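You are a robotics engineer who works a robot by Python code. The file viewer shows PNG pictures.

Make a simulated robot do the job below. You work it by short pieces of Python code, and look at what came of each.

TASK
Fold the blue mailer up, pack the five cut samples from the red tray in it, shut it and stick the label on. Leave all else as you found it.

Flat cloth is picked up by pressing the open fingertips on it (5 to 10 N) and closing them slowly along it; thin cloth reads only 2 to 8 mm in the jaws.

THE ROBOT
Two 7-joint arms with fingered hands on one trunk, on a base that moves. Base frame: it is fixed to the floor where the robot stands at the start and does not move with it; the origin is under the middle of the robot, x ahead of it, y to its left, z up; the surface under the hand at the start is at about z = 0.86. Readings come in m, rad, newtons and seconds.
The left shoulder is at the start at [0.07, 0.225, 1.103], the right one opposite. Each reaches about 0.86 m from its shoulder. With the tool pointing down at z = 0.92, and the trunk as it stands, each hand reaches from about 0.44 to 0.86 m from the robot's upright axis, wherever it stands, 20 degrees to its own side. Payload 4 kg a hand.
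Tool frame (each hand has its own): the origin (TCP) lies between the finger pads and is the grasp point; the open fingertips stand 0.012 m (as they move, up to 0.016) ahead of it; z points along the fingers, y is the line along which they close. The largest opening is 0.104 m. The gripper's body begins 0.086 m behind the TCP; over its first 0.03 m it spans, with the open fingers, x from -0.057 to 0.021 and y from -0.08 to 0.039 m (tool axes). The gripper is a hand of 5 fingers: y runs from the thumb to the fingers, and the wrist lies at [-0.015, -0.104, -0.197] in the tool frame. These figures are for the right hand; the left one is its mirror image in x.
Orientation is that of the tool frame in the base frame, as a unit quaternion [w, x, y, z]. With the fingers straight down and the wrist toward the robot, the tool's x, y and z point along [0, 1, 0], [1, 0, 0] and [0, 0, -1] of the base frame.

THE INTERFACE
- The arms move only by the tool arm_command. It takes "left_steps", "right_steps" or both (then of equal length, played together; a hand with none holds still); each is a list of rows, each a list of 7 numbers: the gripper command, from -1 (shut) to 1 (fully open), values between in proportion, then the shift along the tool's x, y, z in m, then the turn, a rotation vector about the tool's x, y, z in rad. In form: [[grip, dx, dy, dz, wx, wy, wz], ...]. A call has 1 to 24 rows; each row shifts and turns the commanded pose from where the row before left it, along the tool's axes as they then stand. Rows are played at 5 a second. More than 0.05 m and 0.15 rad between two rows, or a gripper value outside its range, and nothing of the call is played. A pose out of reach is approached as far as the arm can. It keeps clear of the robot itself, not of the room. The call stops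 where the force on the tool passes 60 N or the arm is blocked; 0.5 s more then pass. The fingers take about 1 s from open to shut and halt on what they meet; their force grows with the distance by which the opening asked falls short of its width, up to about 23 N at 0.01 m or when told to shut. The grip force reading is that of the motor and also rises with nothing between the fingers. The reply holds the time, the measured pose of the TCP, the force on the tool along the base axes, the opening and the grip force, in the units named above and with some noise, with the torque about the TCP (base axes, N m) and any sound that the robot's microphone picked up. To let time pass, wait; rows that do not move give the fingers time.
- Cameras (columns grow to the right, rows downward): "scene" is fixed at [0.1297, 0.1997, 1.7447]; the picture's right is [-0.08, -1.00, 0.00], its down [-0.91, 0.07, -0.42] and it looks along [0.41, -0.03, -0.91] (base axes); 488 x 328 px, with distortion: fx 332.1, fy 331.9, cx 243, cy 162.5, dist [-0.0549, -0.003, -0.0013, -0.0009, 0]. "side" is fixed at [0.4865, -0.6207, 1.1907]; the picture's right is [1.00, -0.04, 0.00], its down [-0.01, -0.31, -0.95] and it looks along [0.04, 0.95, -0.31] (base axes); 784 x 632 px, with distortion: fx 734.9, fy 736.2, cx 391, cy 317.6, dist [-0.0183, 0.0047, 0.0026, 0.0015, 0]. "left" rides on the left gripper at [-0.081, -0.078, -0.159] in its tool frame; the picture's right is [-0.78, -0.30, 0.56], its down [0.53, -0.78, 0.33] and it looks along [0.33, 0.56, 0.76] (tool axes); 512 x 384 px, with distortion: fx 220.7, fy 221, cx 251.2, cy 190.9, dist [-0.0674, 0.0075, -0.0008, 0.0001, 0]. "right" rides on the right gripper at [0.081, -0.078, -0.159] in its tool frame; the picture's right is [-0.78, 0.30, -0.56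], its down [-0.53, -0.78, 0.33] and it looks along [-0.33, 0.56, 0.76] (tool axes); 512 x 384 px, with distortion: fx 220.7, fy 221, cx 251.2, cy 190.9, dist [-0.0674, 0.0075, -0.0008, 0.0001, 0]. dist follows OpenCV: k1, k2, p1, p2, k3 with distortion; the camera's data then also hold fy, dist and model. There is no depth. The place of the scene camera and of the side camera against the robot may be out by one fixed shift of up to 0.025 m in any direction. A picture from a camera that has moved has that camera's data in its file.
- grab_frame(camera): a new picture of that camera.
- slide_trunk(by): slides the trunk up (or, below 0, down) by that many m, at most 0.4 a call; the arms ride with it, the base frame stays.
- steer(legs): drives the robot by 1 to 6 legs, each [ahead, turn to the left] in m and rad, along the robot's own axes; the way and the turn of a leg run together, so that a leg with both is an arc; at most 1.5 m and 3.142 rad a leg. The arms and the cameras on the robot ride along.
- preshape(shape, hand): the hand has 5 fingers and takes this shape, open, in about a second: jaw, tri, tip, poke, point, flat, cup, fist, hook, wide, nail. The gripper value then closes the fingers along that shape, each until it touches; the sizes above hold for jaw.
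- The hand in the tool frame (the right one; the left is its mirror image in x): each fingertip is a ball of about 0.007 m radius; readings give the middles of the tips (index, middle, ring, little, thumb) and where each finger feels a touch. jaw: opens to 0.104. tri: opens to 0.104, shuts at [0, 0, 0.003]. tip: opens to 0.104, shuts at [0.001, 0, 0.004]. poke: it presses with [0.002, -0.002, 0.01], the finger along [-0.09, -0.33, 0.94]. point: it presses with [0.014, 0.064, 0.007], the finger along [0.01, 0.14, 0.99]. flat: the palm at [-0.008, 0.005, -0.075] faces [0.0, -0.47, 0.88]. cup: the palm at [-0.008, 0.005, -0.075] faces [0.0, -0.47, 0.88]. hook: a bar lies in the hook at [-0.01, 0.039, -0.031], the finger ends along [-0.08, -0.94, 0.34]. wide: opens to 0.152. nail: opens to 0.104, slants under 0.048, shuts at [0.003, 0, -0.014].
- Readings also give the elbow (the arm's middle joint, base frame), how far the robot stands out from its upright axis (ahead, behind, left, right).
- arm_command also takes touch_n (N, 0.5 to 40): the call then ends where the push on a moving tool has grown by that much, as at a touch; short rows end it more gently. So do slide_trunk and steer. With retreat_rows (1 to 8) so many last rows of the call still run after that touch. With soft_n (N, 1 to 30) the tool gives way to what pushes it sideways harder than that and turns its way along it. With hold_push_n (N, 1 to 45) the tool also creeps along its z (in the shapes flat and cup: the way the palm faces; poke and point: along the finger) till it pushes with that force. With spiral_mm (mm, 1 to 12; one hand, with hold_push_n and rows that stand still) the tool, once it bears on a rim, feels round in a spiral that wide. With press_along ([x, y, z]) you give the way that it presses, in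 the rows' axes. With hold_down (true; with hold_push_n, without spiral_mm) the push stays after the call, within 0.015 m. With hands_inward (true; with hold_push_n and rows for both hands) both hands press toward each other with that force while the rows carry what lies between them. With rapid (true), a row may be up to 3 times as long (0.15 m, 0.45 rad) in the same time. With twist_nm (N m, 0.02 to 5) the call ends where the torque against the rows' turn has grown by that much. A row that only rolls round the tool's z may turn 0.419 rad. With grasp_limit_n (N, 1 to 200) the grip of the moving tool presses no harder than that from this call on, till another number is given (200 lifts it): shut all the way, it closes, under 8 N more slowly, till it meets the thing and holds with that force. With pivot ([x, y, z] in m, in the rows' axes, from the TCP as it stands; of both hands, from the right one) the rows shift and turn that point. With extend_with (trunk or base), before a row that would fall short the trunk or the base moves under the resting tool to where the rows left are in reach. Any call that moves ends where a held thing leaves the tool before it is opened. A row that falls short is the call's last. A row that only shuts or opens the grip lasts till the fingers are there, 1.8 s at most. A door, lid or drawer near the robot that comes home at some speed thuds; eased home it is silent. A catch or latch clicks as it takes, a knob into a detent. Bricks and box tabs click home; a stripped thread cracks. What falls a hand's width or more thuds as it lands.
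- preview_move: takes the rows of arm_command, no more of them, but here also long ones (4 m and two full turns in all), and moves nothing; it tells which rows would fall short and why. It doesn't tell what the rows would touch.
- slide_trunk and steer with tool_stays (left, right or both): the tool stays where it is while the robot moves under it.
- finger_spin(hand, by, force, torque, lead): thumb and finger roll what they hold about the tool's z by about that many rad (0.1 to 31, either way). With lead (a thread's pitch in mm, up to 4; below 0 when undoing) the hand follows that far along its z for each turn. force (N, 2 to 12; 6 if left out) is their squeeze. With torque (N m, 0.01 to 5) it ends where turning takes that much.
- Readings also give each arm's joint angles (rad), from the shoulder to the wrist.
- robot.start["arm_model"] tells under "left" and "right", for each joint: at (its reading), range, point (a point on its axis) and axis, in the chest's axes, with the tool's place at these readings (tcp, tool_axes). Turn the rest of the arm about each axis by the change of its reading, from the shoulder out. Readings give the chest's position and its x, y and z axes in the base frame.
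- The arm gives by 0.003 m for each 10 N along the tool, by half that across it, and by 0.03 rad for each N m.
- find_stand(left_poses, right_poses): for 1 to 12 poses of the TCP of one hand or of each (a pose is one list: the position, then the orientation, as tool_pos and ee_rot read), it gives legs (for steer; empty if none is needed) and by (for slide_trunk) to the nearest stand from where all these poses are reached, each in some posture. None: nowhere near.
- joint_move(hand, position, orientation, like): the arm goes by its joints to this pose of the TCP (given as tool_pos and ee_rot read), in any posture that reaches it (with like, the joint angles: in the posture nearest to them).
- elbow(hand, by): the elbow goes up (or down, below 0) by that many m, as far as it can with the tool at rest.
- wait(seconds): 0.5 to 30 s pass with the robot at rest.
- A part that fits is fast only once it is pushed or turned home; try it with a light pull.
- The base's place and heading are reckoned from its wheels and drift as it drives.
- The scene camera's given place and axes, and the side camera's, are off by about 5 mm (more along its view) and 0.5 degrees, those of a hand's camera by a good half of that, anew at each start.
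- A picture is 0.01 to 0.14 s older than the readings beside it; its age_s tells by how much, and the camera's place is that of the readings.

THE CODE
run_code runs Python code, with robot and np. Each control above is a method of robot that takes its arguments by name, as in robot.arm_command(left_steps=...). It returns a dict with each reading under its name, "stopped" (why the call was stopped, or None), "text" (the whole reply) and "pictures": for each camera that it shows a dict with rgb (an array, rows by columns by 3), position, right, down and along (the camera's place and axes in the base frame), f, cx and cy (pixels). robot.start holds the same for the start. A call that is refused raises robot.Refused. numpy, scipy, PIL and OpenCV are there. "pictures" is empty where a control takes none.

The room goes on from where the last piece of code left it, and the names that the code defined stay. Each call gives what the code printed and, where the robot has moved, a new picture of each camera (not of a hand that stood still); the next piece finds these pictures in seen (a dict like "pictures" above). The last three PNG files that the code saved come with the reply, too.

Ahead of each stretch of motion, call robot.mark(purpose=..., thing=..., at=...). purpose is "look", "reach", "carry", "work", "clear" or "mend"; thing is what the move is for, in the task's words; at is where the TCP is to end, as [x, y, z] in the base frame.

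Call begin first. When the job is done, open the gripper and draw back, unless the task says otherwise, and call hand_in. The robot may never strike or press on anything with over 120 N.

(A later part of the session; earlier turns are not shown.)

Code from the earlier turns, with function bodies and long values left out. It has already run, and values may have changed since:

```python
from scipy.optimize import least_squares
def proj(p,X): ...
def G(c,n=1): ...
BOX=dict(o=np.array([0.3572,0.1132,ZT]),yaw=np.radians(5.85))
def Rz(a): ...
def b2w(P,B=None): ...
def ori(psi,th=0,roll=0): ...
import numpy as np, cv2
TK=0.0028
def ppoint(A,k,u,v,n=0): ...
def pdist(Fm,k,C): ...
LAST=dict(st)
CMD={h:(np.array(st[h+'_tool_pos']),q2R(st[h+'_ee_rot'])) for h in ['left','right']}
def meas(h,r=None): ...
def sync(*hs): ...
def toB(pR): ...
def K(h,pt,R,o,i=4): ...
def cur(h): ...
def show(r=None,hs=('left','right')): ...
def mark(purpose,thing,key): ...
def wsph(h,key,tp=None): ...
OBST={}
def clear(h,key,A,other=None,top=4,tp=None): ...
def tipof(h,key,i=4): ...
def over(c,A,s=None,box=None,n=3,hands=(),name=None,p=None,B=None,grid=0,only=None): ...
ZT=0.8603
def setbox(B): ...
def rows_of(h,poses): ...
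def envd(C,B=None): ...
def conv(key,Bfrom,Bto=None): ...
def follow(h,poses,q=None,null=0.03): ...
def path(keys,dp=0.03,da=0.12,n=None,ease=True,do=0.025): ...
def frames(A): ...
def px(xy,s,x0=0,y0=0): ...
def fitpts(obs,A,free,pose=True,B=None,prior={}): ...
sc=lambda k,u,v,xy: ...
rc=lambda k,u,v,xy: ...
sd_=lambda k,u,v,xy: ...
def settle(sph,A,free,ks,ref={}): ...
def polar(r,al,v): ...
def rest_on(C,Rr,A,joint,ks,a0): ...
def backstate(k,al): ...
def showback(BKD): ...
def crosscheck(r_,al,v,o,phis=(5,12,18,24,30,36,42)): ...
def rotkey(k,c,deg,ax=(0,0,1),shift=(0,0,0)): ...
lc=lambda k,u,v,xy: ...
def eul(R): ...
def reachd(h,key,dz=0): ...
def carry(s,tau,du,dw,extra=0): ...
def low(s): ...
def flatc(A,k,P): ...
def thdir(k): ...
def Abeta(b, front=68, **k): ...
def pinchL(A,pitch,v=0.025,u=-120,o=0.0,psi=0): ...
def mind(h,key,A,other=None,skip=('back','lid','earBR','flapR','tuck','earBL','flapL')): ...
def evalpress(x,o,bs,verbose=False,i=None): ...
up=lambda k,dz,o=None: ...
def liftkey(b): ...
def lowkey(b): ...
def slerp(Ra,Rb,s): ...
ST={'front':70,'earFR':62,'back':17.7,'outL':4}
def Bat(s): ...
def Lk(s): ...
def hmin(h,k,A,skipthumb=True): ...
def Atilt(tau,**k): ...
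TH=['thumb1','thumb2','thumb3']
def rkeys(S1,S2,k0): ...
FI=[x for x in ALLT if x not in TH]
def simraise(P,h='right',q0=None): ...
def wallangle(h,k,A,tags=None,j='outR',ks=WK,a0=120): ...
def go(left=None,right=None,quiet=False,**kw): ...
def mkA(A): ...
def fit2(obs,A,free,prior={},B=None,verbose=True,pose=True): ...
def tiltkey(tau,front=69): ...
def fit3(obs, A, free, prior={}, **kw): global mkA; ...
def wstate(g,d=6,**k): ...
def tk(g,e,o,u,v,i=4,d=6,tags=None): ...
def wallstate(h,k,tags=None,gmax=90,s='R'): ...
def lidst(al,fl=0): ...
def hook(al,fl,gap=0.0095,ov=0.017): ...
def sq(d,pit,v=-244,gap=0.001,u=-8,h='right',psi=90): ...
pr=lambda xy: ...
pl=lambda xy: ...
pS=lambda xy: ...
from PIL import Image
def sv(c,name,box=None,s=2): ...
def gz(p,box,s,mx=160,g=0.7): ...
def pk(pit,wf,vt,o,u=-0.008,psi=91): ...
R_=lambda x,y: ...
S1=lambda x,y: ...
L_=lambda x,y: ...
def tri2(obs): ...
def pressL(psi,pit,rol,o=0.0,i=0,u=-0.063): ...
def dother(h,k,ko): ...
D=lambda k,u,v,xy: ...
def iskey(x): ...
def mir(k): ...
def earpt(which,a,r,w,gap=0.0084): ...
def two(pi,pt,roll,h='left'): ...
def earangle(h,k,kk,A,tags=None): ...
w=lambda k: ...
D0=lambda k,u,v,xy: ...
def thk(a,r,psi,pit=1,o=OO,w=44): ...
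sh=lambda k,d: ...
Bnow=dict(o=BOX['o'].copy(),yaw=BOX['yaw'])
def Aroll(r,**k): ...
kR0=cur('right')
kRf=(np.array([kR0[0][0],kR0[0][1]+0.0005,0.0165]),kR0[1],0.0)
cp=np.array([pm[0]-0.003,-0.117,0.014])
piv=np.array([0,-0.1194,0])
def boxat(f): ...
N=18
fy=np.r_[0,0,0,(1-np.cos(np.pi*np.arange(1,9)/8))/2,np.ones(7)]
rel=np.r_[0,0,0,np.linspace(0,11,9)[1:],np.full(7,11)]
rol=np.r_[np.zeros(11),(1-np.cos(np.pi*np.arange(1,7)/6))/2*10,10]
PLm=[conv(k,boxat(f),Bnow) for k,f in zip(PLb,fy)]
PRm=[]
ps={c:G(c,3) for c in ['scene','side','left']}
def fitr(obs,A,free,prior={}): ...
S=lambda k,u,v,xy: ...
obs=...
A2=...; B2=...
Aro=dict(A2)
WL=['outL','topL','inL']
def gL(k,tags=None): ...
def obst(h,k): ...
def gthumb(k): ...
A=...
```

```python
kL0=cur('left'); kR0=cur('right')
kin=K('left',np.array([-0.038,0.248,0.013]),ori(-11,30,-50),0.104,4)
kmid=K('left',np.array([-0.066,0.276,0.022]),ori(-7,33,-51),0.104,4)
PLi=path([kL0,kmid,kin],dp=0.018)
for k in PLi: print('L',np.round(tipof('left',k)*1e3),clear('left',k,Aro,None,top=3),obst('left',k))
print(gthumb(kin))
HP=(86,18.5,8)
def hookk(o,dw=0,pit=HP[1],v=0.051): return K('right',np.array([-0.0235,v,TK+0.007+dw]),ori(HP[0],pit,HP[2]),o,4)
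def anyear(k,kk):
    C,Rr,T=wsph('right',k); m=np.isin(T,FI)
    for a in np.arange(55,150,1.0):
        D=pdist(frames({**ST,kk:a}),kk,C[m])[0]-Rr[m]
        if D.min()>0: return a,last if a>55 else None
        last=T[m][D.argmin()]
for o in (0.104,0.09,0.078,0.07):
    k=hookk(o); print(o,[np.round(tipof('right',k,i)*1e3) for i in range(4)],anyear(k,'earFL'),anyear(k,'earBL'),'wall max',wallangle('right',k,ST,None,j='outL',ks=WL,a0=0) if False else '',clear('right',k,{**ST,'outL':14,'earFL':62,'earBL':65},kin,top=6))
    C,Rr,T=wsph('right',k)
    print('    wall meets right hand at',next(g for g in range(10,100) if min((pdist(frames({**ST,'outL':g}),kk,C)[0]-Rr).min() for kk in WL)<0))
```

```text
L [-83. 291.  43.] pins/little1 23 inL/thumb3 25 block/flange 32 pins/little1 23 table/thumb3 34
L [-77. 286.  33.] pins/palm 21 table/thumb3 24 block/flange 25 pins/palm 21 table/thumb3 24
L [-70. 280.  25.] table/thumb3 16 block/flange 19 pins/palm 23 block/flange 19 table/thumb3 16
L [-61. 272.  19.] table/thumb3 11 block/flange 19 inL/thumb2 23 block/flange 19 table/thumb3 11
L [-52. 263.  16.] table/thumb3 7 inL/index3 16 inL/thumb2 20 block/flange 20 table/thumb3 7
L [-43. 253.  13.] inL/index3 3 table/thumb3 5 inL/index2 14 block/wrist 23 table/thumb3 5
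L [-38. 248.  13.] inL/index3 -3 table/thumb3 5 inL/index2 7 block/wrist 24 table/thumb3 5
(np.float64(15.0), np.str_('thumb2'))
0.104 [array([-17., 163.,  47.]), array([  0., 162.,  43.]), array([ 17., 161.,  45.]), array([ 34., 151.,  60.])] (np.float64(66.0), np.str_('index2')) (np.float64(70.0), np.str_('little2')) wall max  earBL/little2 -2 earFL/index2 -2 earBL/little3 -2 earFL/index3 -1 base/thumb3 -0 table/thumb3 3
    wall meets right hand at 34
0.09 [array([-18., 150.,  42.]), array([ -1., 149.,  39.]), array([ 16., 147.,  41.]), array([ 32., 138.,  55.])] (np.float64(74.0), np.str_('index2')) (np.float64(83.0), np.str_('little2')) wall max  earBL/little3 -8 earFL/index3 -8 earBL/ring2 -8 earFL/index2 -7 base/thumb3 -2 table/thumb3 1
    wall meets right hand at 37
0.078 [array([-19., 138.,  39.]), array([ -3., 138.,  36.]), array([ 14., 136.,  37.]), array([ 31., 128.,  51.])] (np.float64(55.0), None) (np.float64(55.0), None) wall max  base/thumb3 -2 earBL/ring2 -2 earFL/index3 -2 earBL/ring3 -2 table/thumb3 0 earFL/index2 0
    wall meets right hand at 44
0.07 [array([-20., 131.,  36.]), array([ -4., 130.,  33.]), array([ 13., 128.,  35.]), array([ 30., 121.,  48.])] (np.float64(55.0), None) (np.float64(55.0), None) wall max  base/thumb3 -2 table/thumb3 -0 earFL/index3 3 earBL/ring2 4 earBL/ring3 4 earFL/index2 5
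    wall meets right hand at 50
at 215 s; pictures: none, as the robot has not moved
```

```python
kin=K('left',np.array([-0.040,0.249,0.013]),ori(-5,32,-50),0.104,4)
kmid=K('left',np.array([-0.066,0.276,0.023]),ori(-4,34,-51),0.104,4)
PLi=path([kL0,kmid,kin],dp=0.018)
for k in PLi[-3:]: print('L',np.round(tipof('left',k)*1e3),clear('left',k,Aro,None,top=3),obst('left',k))
print(gthumb(kin))
def hookk(o,pit,dw=0,v=0.054,u=-0.027): return K('right',np.array([u,v,TK+0.007+dw]),ori(HP[0],pit,HP[2]),o,4)
def wallmax(k):
    C,Rr,T=wsph('right',k)
    for g in range(10,100):
        D=np.min([pdist(frames({**ST,'outL':g}),kk,C)[0]-Rr for kk in WL],0)
        if D.min()<0: return g,T[D.argmin()]
for o,pit in ((0.104,20),(0.09,23),(0.078,26),(0.068,29),(0.06,32)):
    k=hookk(o,pit); f=earangle('right',k,'earFL',ST,FI); b=earangle('right',k,'earBL',ST,FI)
    print(o,[np.round(tipof('right',k,i)*1e3) for i in range(4)],f,b,wallmax(k),clear('right',k,{**ST,'outL':14,'earFL':f[0]+3,'earBL':b[0]+3},kin,top=12).split('base/thumb3')[-1])
    C,Rr,T=wsph('right',k); print('    right wall %.0f front %.0f lid %.0f'%tuple((pdist(frames(ST),kk,C)[0]-Rr).min()*1e3 for kk in ('topR','front','lid')),np.round(follow('right',[k]*4)[-1][0],2))
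```

```text
L [-56. 266.  17.] table/thumb3 9 block/flange 20 inL/thumb2 21 block/flange 20 table/thumb3 9
L [-45. 255.  14.] table/thumb3 5 inL/thumb2 15 inL/index3 18 block/wrist 21 table/thumb3 5
L [-40. 249.  13.] table/thumb3 4 inL/index3 11 inL/thumb2 12 block/wrist 20 table/thumb3 4
(np.float64(14.5), np.str_('thumb2'))
0.104 [array([-20., 165.,  50.]), array([ -3., 164.,  46.]), array([ 14., 163.,  48.]), array([ 31., 152.,  63.])] (np.float64(62.0), np.str_('index2')) (np.float64(64.0), np.str_('little3')) (35, np.str_('middle3'))  -0 earBL/little2 1 earBL/little3 2 table/thumb3 3 earFL/index2 3 earFL/index3 4 base/thumb2 22 outL/middle3 23 topL/middle3 26 inL/middle3 30 lid/palm 34 flapL/little1 36
    right wall 67 front 42 lid 34 [ 1.18  0.35 -1.79  1.4   2.   -0.25 -0.68]
0.09 [array([-21., 150.,  50.]), array([ -4., 149.,  47.]), array([ 13., 147.,  48.]), array([ 30., 137.,  62.])] (np.float64(71.0), np.str_('index2')) (np.float64(79.0), np.str_('little2')) (44, np.str_('middle3'))  -2 table/thumb3 0 earBL/little2 1 earBL/little3 2 earFL/index2 2 earFL/index3 4 base/thumb2 19 outL/middle3 26 lid/palm 35 flapL/little1 37 topL/middle3 38 back/little2 40
    right wall 52 front 42 lid 35 [ 1.11  0.4  -1.72  1.43  2.04 -0.25 -0.79]
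0.078 [array([-22., 137.,  50.]), array([ -5., 136.,  47.]), array([ 12., 134.,  48.]), array([ 28., 124.,  61.])] (np.float64(82.0), np.str_('index2')) (np.float64(93.0), np.str_('little2')) (55, np.str_('middle3'))  -2 table/thumb3 -0 earBL/little2 1 earBL/little3 3 earFL/index2 3 earFL/index3 5 base/thumb2 17 outL/middle3 29 lid/palm 36 flapL/little1 39 topR/wrist 39 inR/wrist 40
    right wall 39 front 42 lid 36 [ 1.03  0.44 -1.63  1.44  2.08 -0.26 -0.91]
0.068 [array([-22., 126.,  49.]), array([ -6., 125.,  46.]), array([ 11., 123.,  48.]), array([ 27., 113.,  59.])] (np.float64(92.0), np.str_('index2')) (np.float64(105.0), np.str_('little2')) (67, np.str_('index3'))  -2 table/thumb3 -1 earBL/little2 2 earFL/index2 3 earBL/little3 3 earFL/index3 5 base/thumb2 15 topR/wrist 27 inR/wrist 28 outR/wrist 30 outL/middle3 31 lid/palm 36
    right wall 27 front 42 lid 36 [ 0.95  0.46 -1.53  1.45  2.12 -0.28 -1.03]
0.06 [array([-23., 117.,  49.]), array([ -6., 116.,  46.]), array([ 10., 114.,  47.]), array([ 26., 103.,  58.])] (np.float64(100.0), np.str_('index2')) (np.float64(113.0), np.str_('little2')) (78, np.str_('index3'))  -2 table/thumb3 -1 earBL/little2 1 earFL/index2 2 earBL/little3 2 earFL/index3 5 base/thumb2 13 topR/wrist 16 inR/wrist 18 outR/wrist 18 earFR/wrist 27 earBR/wrist 31
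    right wall 16 front 41 lid 37 [ 0.86  0.48 -1.43  1.45  2.16 -0.31 -1.15]
at 215 s; pictures: none, as the robot has not moved
```

```python
piv=np.array([0,-0.1194,0])
r1=rotkey(kR0,piv,-4.5,ax=(1,0,0)); e1=eul(r1[1]); print(e1,np.round(r1[0]*1e3,1))
r2=(r1[0]+[0,0.004,0.004],ori(e1[0]-2,e1[1]-3,e1[2]),0.028)
r3=(np.array([-0.017,-0.119,0.066]),ori(96,9,0),0.045)
r4=(np.array([-0.017,-0.098,0.110]),ori(92,12,3),0.065)
r5=(np.array([-0.020,0.0,0.122]),ori(88,18,6),0.092)
r6=sh(hookk(0.104,20),(0,-8,58)); r7=sh(hookk(0.104,20),(0,2,36))
PRt=path([r2,r3,r4,r5,r6,r7],dp=0.032)
Ar=Aroll(3.5)
PRm=[kR0]*5+[rotkey(kR0,piv,-1.5,ax=(1,0,0)),rotkey(kR0,piv,-3.5,ax=(1,0,0)),r1,(r1[0]+[0,0.002,0.002],r1[1],0.028),r2]+PRt
F=follow('right',PRm)
for k,f in list(zip(PRm,F))[7:]: print(np.round(k[0]*1e3),eul(k[1]),round(k[2],3),clear('right',k,Ar,kin,top=3),np.round(f[0],2))
PLm=PLi+[PLi[-1]]*(len(PRm)-len(PLi))
print(len(PRm),robot.preview_move(left_steps=rows_of('left',PLm),right_steps=rows_of('right',PRm))['text'][:200])
```

```text
[100.   14.1  -3.7] [ -17.2 -121.7   16. ]
[ -17. -122.   16.] [100.   14.1  -3.7] 0.0 inR/index2 -9 inR/index3 -9 earFR/index3 -8 [ 0.92  0.91 -1.45  1.68  2.01 -0.64 -1.3 ]
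[ -17. -120.   18.] [100.   14.1  -3.7] 0.028 table/thumb3 0 inR/index1 3 inR/index3 4 [ 0.91  0.91 -1.44  1.68  1.99 -0.64 -1.28]
[ -17. -118.   20.] [98.  11.1 -3.7] 0.028 table/thumb3 3 inR/index3 6 base/middle3 6 [ 0.96  0.91 -1.49  1.73  1.87 -0.61 -1.11]
[ -17. -119.   35.] [97.6  9.9 -2.4] 0.033 inR/index3 9 earFR/index3 13 outR/thumb3 13 [ 1.    0.92 -1.5   1.75  1.84 -0.64 -1.03]
[ -17. -119.   65.] [96.1  9.  -0.1] 0.044 inR/index3 16 outR/thumb3 18 topR/index3 19 [ 1.07  0.94 -1.49  1.8   1.82 -0.7  -0.9 ]
[ -17. -112.   93.] [93.9 10.2  1.7] 0.056 outR/thumb3 17 topR/thumb3 17 inR/thumb3 23 [ 1.1   0.95 -1.47  1.84  1.83 -0.72 -0.81]
[-17. -91. 112.] [91.4 12.7  3.4] 0.069 topR/thumb3 19 outR/thumb3 19 inR/thumb3 22 [ 1.12  0.93 -1.45  1.85  1.82 -0.69 -0.71]
[-18. -61. 118.] [89.9 14.9  4.5] 0.079 topR/thumb3 18 inR/thumb3 19 outR/thumb3 22 [ 1.12  0.87 -1.45  1.84  1.79 -0.65 -0.63]
[-19. -32. 121.] [88.9 16.6  5.3] 0.086 inR/thumb3 35 topR/thumb3 36 lid/palm 40 [ 1.12  0.8  -1.45  1.82  1.74 -0.61 -0.55]
[-20.  -2. 122.] [88.1 17.9  5.9] 0.092 lid/palm 40 tuck/palm 44 lid/little3 48 [ 1.12  0.73 -1.46  1.79  1.69 -0.57 -0.47]
[-20.  27. 119.] [87.3 18.7  6.7] 0.096 lid/palm 39 tuck/wrist 41 lid/little3 46 [ 1.13  0.65 -1.47  1.74  1.64 -0.55 -0.4 ]
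[-20.  56. 112.] [86.6 19.4  7.3] 0.1 lid/palm 38 tuck/wrist 39 earFL/index3 43 [ 1.12  0.57 -1.48  1.68  1.6  -0.52 -0.35]
[-20.  84. 101.] [86.2 19.9  7.8] 0.103 earFL/index3 30 earBL/ring3 31 lid/palm 37 [ 1.1   0.49 -1.49  1.61  1.57 -0.5  -0.33]
[-20. 105.  82.] [86. 20.  8.] 0.104 earFL/index3 20 earBL/ring3 20 earFL/index2 28 [ 1.07  0.42 -1.49  1.52  1.56 -0.48 -0.36]
[-20. 110.  68.] [86. 20.  8.] 0.104 earFL/index3 15 earBL/ring3 16 earFL/index2 18 [ 1.04  0.39 -1.48  1.48  1.57 -0.47 -0.4 ]
22 every row is in reach
left fingertips at the last pose, as now bent (base frame): [[0.496, 0.306, 0.919], [0.499, 0.317, 0.905], [0.501, 0.331, 0.895], [0.493, 0.353, 0.892], [0.388, 0.288, 0.875]]
ri
at 217 s; pictures: scene, side
```

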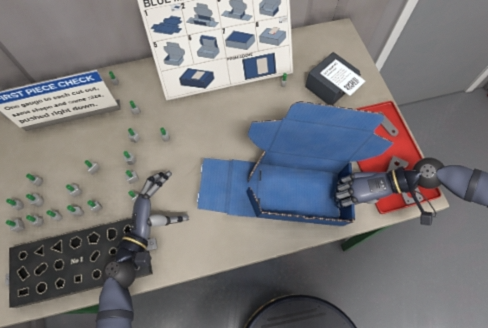

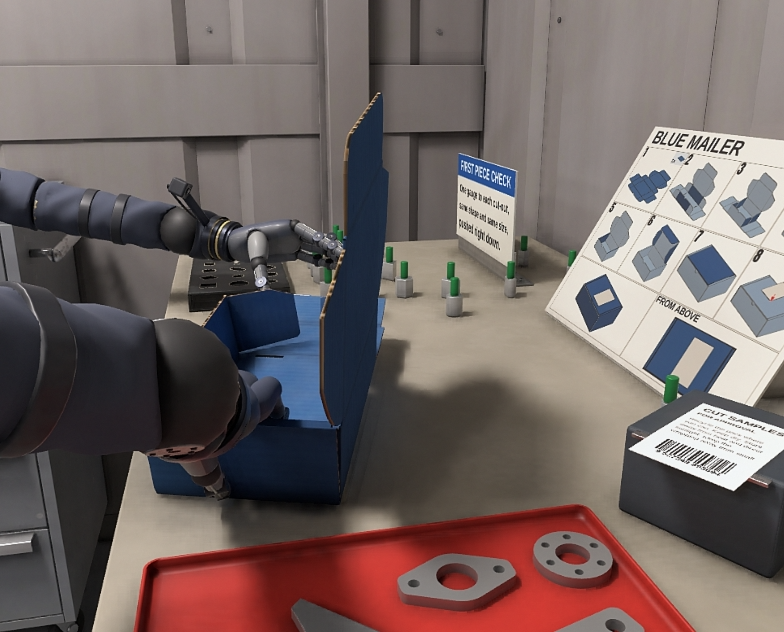

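```python
ps={c:G(c,2) for c in ['scene','left']}
over('left',Aro,s=2.2,name='b.png',p=ps['left'])
over('scene',Aro,s=5,box=(150,70,370,280),name='a.png',p=ps['scene'])
```

```text
at 219 s; pictures: b.png, a.png
```

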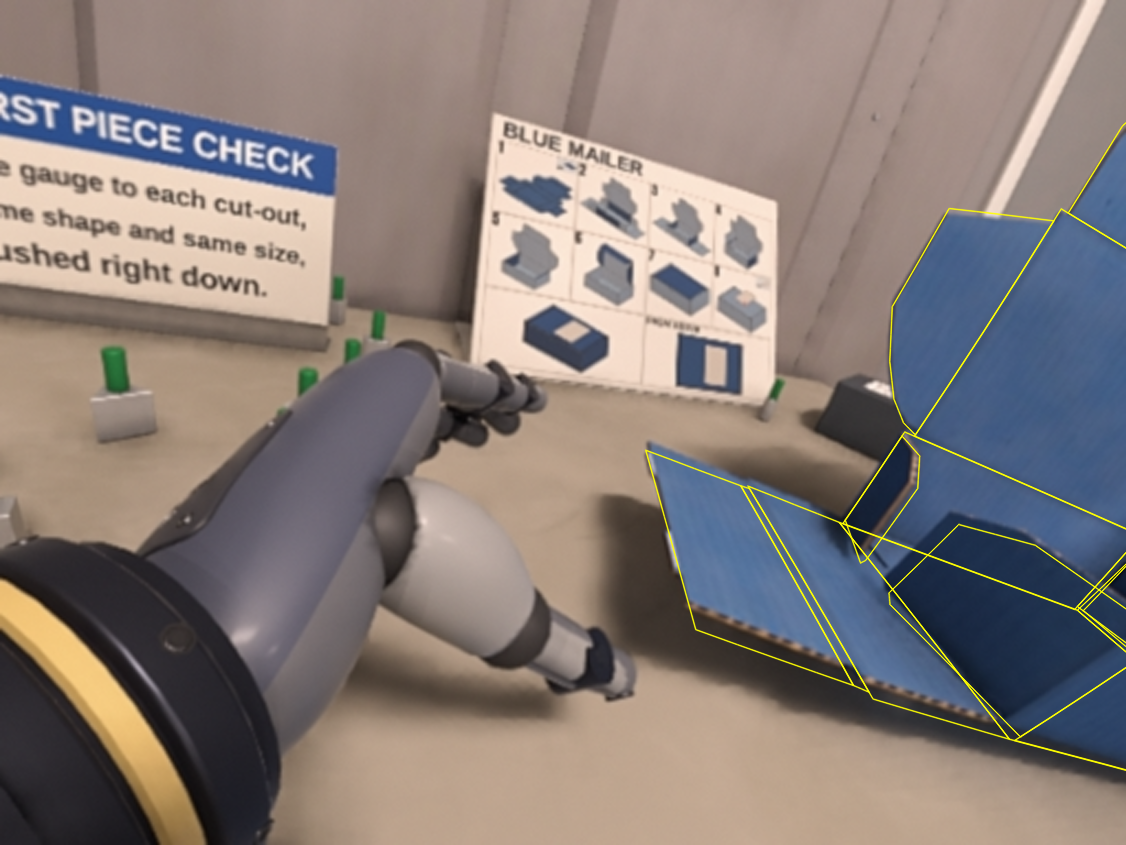

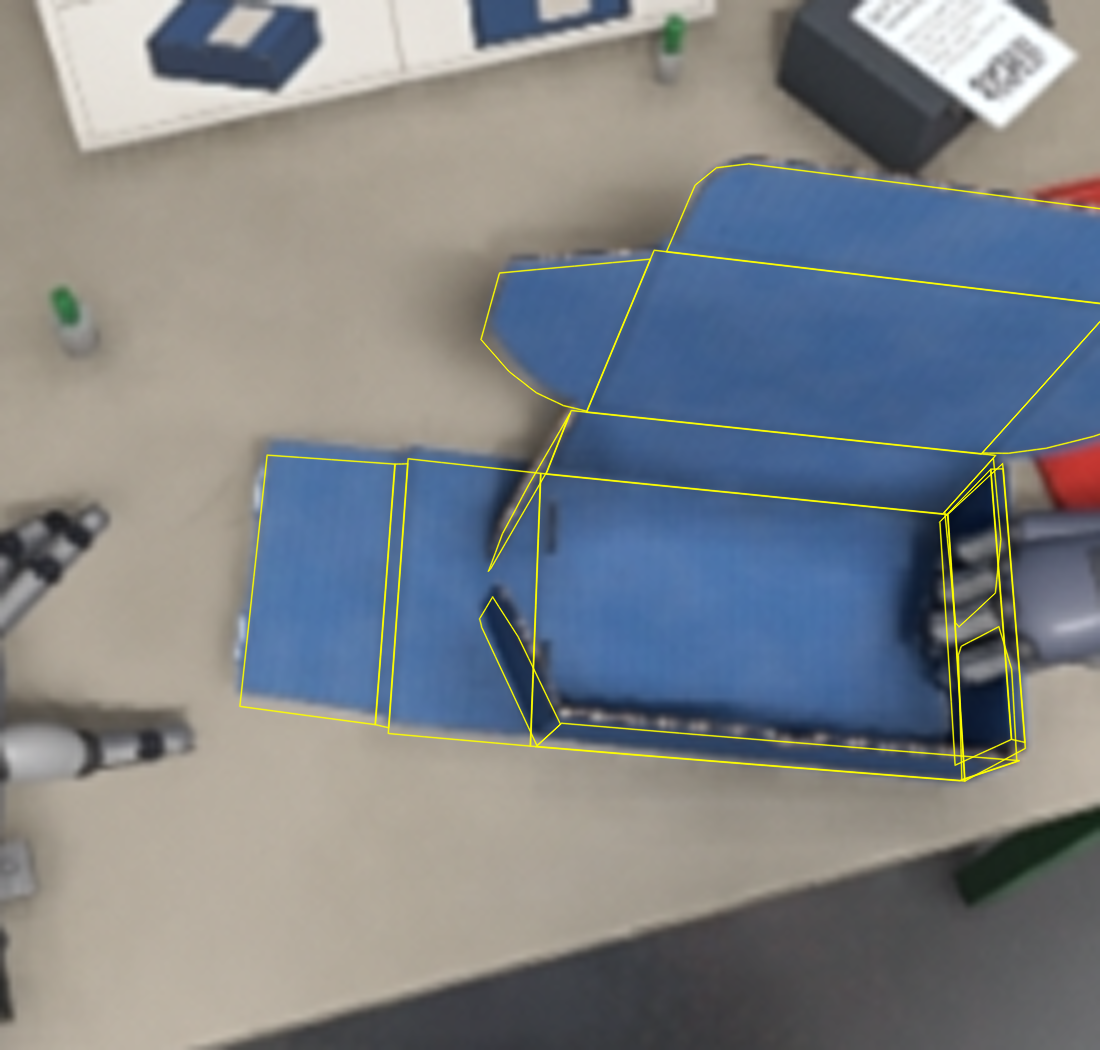

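```python
cp=np.array([-0.021,-0.116,0]); yw=BOX['yaw']-np.radians(1.3); o=b2w(cp)-Rz(yw)@cp; setbox(dict(o=o,yaw=yw))
kL0=cur('left'); kR0=cur('right')
kmid=K('left',np.array([-0.068,0.274,0.023]),ori(-4,34,-51),0.104,4)
PLi=path([kL0,kmid,kin],n=7)
r1=rotkey(kR0,piv,-4.5,ax=(1,0,0)); e1=eul(r1[1]); r2=(r1[0]+[0,0.004,0.005],ori(e1[0]-2,e1[1]-3,e1[2]),0.028)
PRt=path([r2,r3,r4,r5,r6,r7],dp=0.032)
PRm=[kR0]*5+[rotkey(kR0,piv,-1.5,ax=(1,0,0)),rotkey(kR0,piv,-3.5,ax=(1,0,0)),r1,(r1[0]+[0,0.002,0.003],r1[1],0.028),r2]+PRt
mark('reach','left side wall of the blue mailer',kin)
r=go(left=PLi,right=PRm[:7],quiet=True)
if not r['stopped']:
    mark('reach','left ears of the blue mailer',r7)
    r=go(right=PRm[7:],quiet=True)
show()
ps={c:G(c,3) for c in ['scene','left','right','side']}
over('left',Ar,s=2.2,name='b.png',p=ps['left'])
over('right',Ar,s=2.2,name='c.png',p=ps['right'])
over('scene',Ar,s=5,box=(150,70,370,280),name='a.png',p=ps['scene'])
```

```text
t 224.7 stopped: stopped in row 15 (right hand): the force on the tool passed its limit at 60 N (the readings are from after the stop); the commanded pose is now the measured one
left tcp [ 11.2 297.4  47.3] err [ 0.2 27.5 13.1] rot err 0.084 F [1.1 0.1 0.8] open 0.0984 ff 0.0 
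    thumb [-40.  272.6  32. ] index [ 58.4 307.   64.7] q [ 0.24  0.76 -0.4   1.32  2.27 -0.52 -0.76] elbow [-0.01  0.45  1.06]
right tcp [-12.7  79.1  91.1] err [0. 0. 0.] rot err 0.000 F [-0.3  0.2  0.7] open 0.0977 ff 0.0 
    thumb [-18.1  34.4  73.9] index [-13.5 135.  103.6] q [ 1.43  0.42 -1.92  1.54  1.96 -0.29 -0.43] elbow [ 0.3  -0.31  1.24]
   | right joints allow a turn about the tool's z of: [0.0, -2.443]
   | stops so far: 1, the hardest at 60 N
   | stopped in row 15 (right hand): the force on the tool passed its limit at 60 N (the readings are from after the stop); the commanded pose is now the measured one
at 225 s; hardest force stop 60 N; pictures: scene, right, left, side, b.png, c.png, a.png
```

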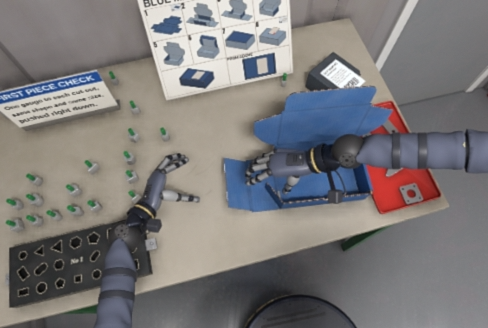

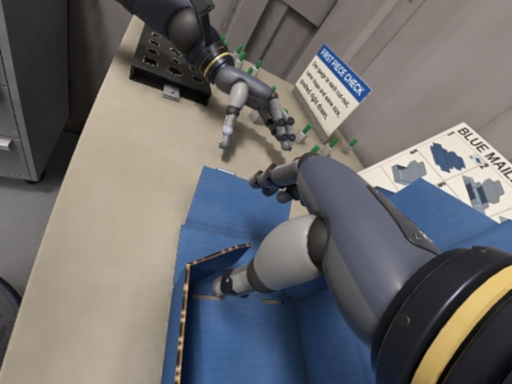

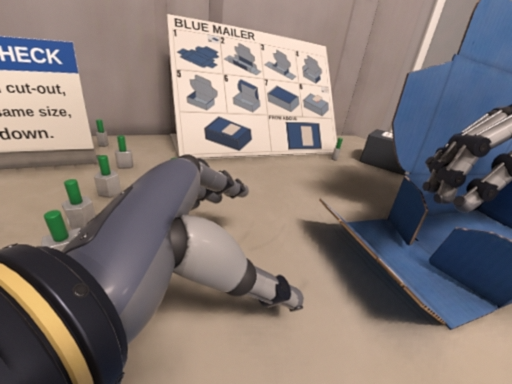

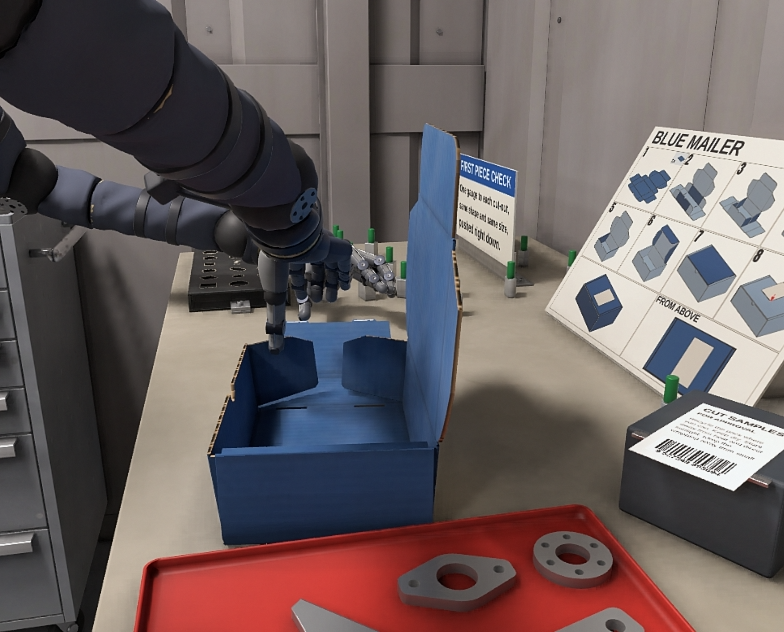

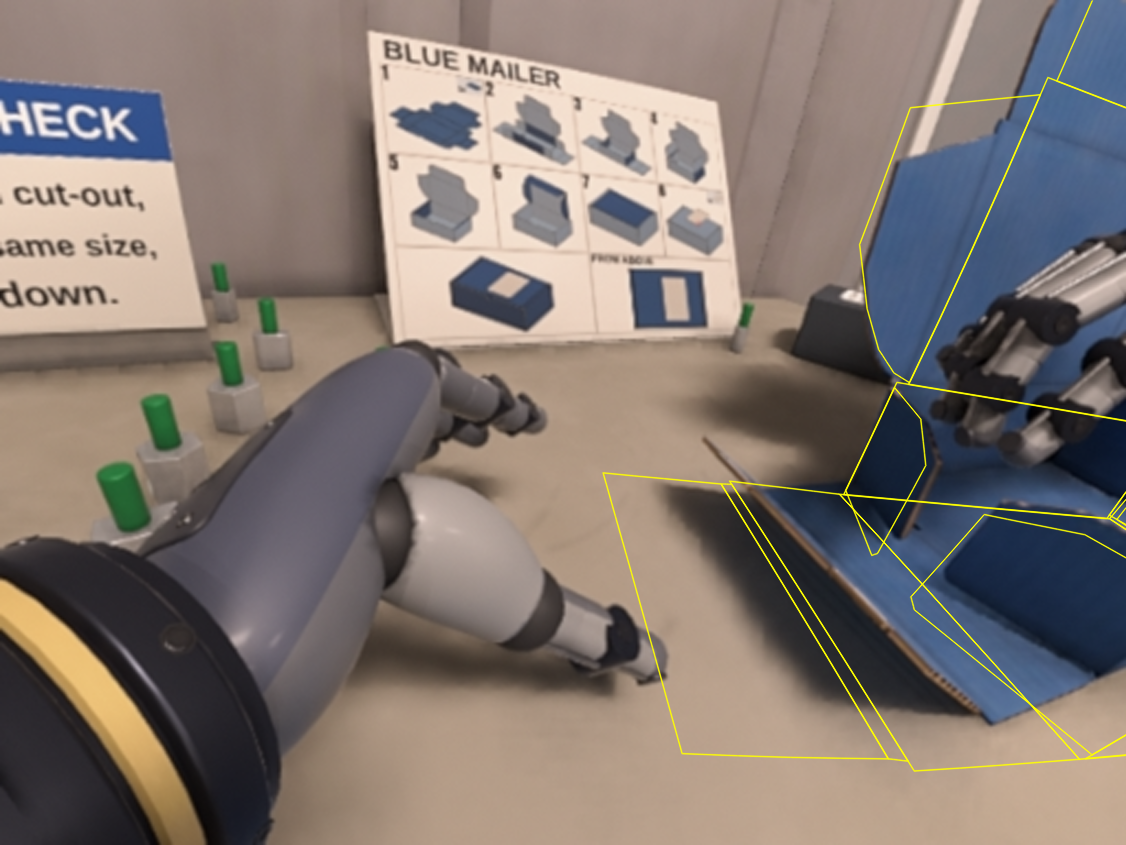

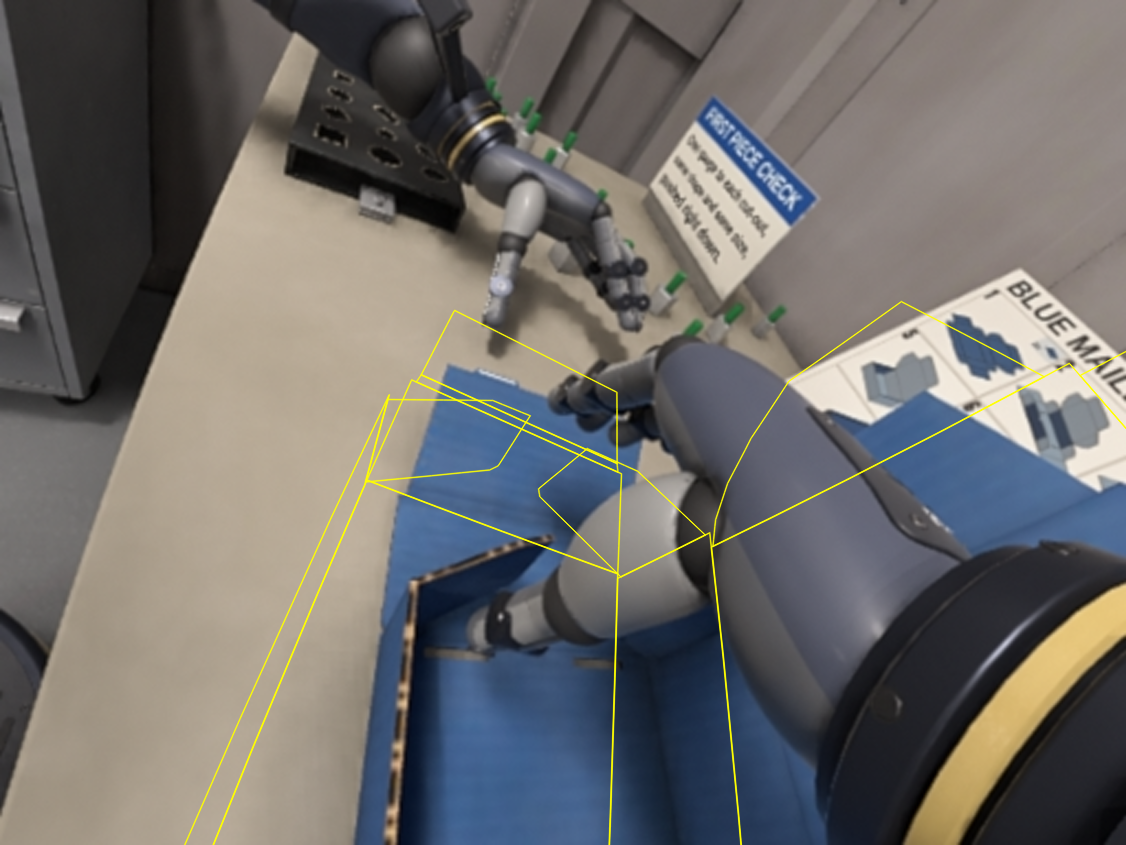

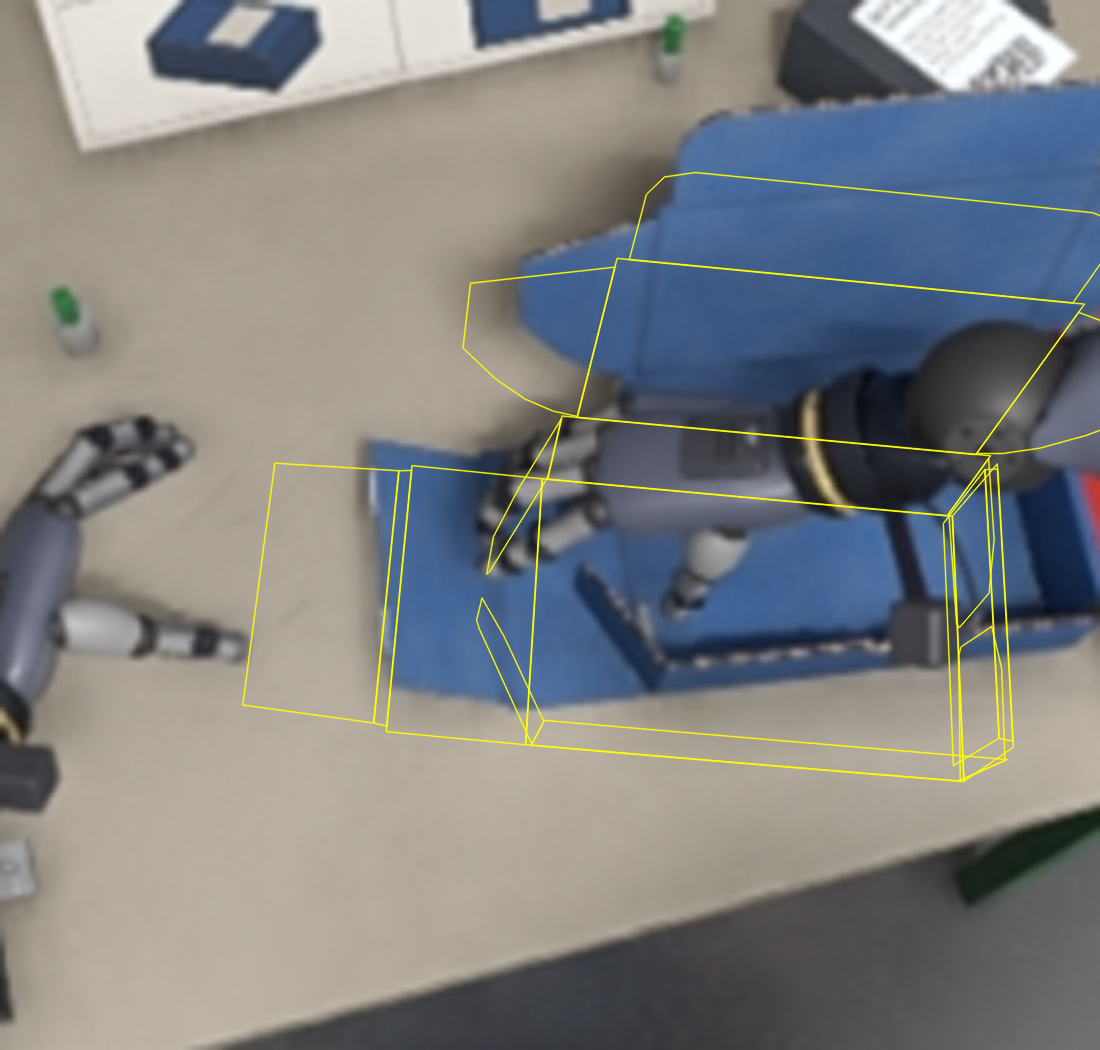

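```python
print(LAST['text'])
print('CMD left',np.round(CMD['left'][0],4),'meas',np.round(meas('left')[0],4), eul(cur('left')[1]), eul(toB(meas('left'))[1]))
ps={c:G(c,6) for c in ['scene','left','right','side']}
sv('scene','a.png',None,2.6); sv('side','b.png',(150,200,500,570),3)
im0=robot.start['pictures']['scene']['rgb']
Image.fromarray(np.hstack([np.array(Image.fromarray(np.clip(x[110:320,0:200],0,255).astype(np.uint8)).resize((700,735),Image.LANCZOS)) for x in (im0,ps['scene']['rgb'])])).save('c.png')
```

```text
time_s: 224.7
left_tool_pos: [0.4547, 0.3255, 0.9076]
left_ee_rot: [0.431, 0.643, 0.617, -0.142]
left_contact_force: [1.1, -0.1, 0.8]
left_ft_torque: [0.01, 0.02, 0.0]
left_opening: 0.0984
left_finger_force: 0.0
left_shape: jaw
left_fingertips: [[-0.0015, 0.0509, 0.005], [0.0111, 0.0588, 0.0043], [0.0282, 0.0602, 0.0003], [0.043, 0.0565, -0.0186], [-0.0109, -0.0579, 0.002]]
left_joint angles: [0.241, 0.756, -0.403, 1.318, 2.274, -0.524, -0.764]
left_elbow: [-0.0074, 0.4528, 1.055]
right_tool_pos: [0.3969, 0.1136, 0.9514]
right_ee_rot: [-0.059, 0.121, 0.982, 0.135]
right_contact_force: [-0.3, 0.3, 0.7]
right_ft_torque: [-0.01, -0.01, 0.01]
right_opening: 0.0977
right_finger_force: 0.0
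right_shape: jaw
right_fingertips: [[0.0065, 0.0569, 0.0029], [-0.0106, 0.0592, 0.0039], [-0.0281, 0.0592, 0.0001], [-0.0428, 0.0575, -0.0191], [-0.0002, -0.0479, 0.0054]]
right_joint angles: [1.431, 0.419, -1.925, 1.545, 1.963, -0.291, -0.428]
right_elbow: [0.298, -0.3057, 1.2381]
right joints allow a turn about the tool's z of: [0.0, -2.443]
trunk travel left (down, up): [-0.78, 0.16]
robot x, y, heading: [-0.1078, -0.0071, 0.099]
stands out: [0.665, 0.27, 0.521, 0.418]
chest position: [-0.1077, -0.0049, 1.2881]
chest axes: [[0.9948, 0.1016, -0.0001], [-0.1016, 0.9948, 0.0005], [0.0001, -0.0005, 1.0]]
stops so far: 1, the hardest at 60 N
stopped in row 15 (right hand): the force on the tool passed its limit at 60 N (the readings are from after the stop); the commanded pose is now the measured one
CMD left [0.4501 0.2983 0.8945] meas [0.4547 0.3255 0.9076] [ -5.  32. -50.] [ -7.5  32.8 -45.6]
at 225 s; pictures: a.png, b.png, c.png
```

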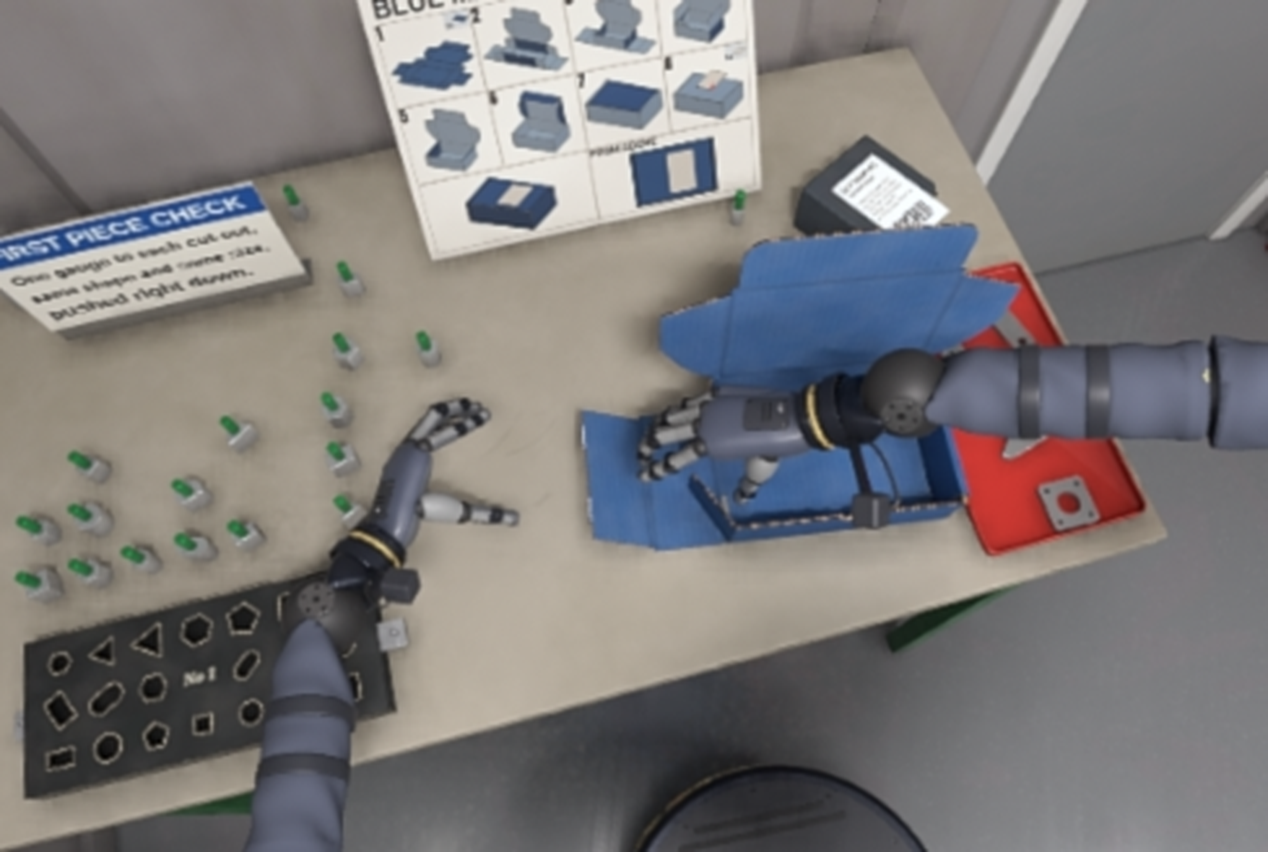

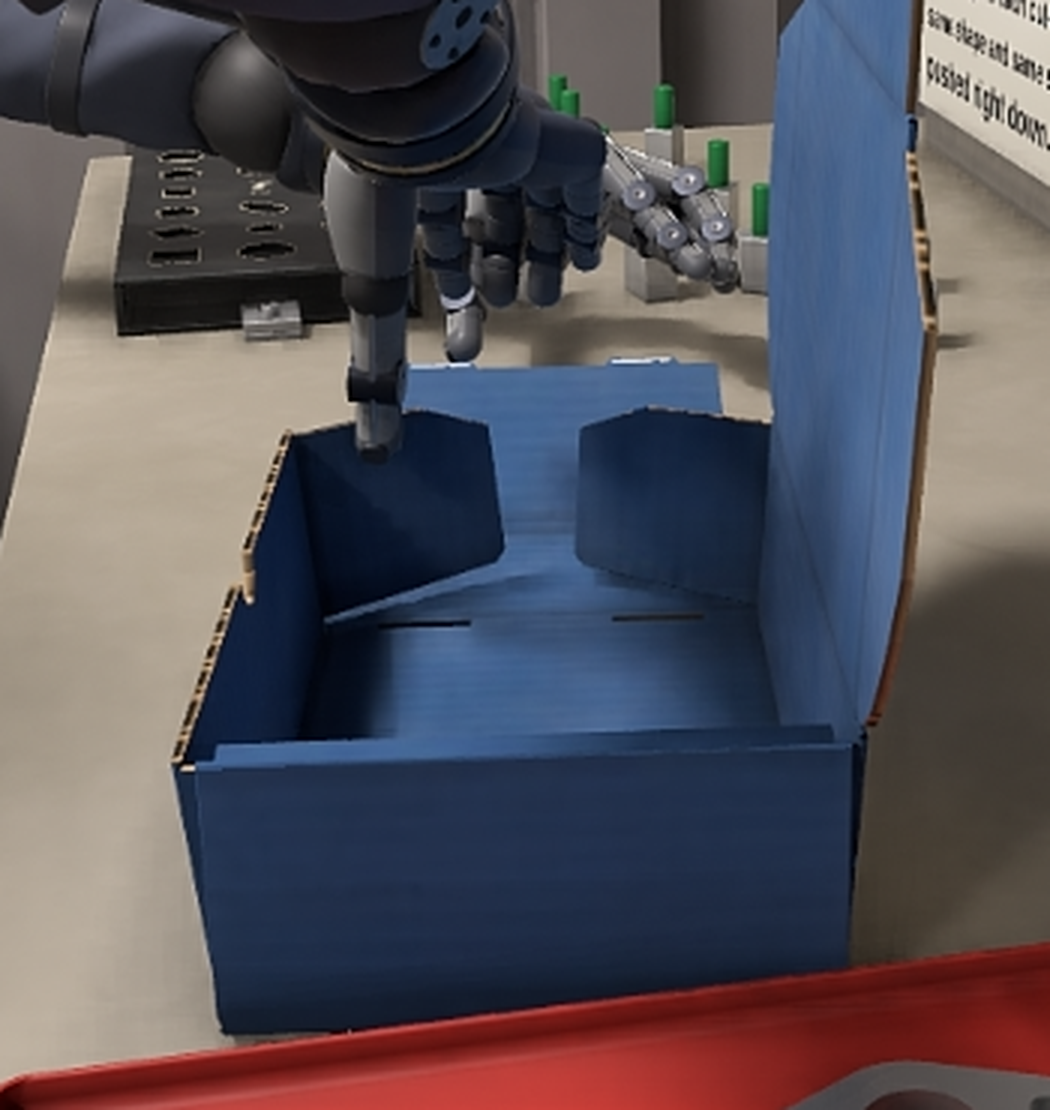

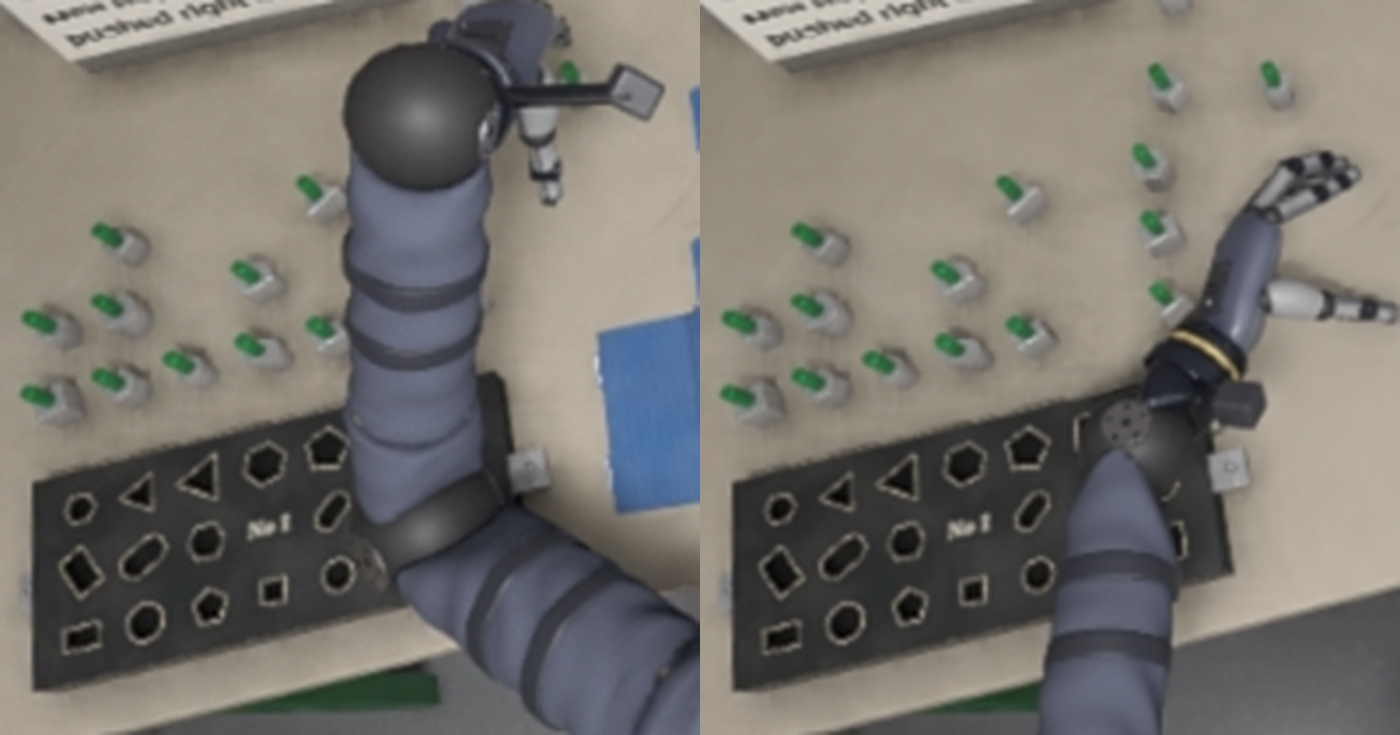

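```python
sync('left','right')
S26=lambda k,u,v,xy:(ps['scene'],k,u,v,px(xy,2.6)); D3=lambda k,u,v,xy:(ps['side'],k,u,v,px(xy,3,150,200))
obs=[S26('inL',70,268.5,(582,410)),S26('inL',-70,268.5,(594,538)),S26('outL',-77,192,(657,549)),S26('flapL',271,171,(661,318)),S26('base',-78,-119,(953,516)),S26('flapR',271,-171,(1017,284)),
 D3('base',-78,-119,(220,1035)),D3('front',-150,-115,(180,765)),D3('base',-40,111.5,(425,624)),D3('base',40,111.5,(658,617)),D3('earFL',-132,187,(489,424)),D3('earBL',132,187,(582,428)),D3('earFL',-84,187,(504,550)),D3('earBL',84,187,(576,555)),D3('inL',70,268.5,(716,365)),D3('outR',-77,-192,(197,771)),D3('outR',77,-192,(853,745)),D3('back',150,-115,(868,738)),D3('front',-150,115,(289,433)),D3('flapR',213,-171,(918,580)),D3('flapR',271,-171,(931,325))]
setbox(dict(o=[0.45,-0.03,ZT],yaw=0.0))
A2,B2=fitr(obs,Aroll(0,outL=10,topL=18,inL=18),['roll','tau','lift','outL','topL','inL','earFL','earBL','lid','front','back','outR','flapR','flapL'],prior={'topL':(18,6),'inL':(18,6),'tau':(0,2),'lift':(0,3),'roll':(0,3)})
setbox(B2)
over('scene',A2,s=5,box=(200,60,420,270),name='a.png',p=ps['scene'])
over('side',A2,s=3,box=(150,200,500,570),name='b.png',p=ps['side'])
over('left',A2,s=2.2,name='c.png',p=ps['left']); show()
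```

```text
{'roll': 0.0, 'tau': -0.3, 'lift': 1.1, 'outL': 0.9, 'topL': 17.7, 'inL': 17.7, 'earFL': 62.4, 'earBL': 65.7, 'lid': 2.3, 'front': 85.5, 'back': 86.3, 'outR': 87.0, 'flapR': -0.5, 'flapL': -0.8} o [ 0.4461 -0.0241  0.8603] yaw 1.74 res [-0.1  0.4  0.2  0.  -0.1  0.2  0.6 -0.1 -2.5  0.6  2.2 -0.3  0.3 -0.1 -0.4 -0.8  0.8  1.1  0.2  0.6 -0.3  0.5 -0.3  0.1 -0.   0.1  0.  -0.4 -0.3 -0.1  0.5  0.2 -0.3
 -0.  -0.  -1.2  0.2 -1.1  0.   3.4  0.  -0.2 -0.1 -0.  -0.2  0.4  0. ]
t 224.7 stopped: stopped in row 15 (right hand): the force on the tool passed its limit at 60 N (the readings are from after the stop); the commanded pose is now the measured one
left tcp [ 19.2 349.1  47.3] err [0. 0. 0.] rot err 0.000 F [ 1.1 -0.1  0.8] open 0.0984 ff 0.0 
    thumb [-35.8 334.3  32. ] index [ 67.3 349.8  64.7] q [ 0.24  0.76 -0.4   1.32  2.27 -0.52 -0.76] elbow [-0.01  0.45  1.06]
right tcp [-45.  139.1  91.1] err [0. 0. 0.] rot err 0.000 F [-0.3  0.3  0.7] open 0.0977 ff 0.0 
    thumb [-58.7  96.2  73.9] index [-35.4 194.2 103.6] q [ 1.43  0.42 -1.92  1.54  1.96 -0.29 -0.43] elbow [ 0.3  -0.31  1.24]
   | right joints allow a turn about the tool's z of: [0.0, -2.443]
   | stops so far: 1, the hardest at 60 N
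   | stopped in row 15 (right hand): the force on the tool passed its limit at 60 N (the readings are from after the stop); the commanded pose is now the measured one
at 225 s; pictures: a.png, b.png, c.png
```

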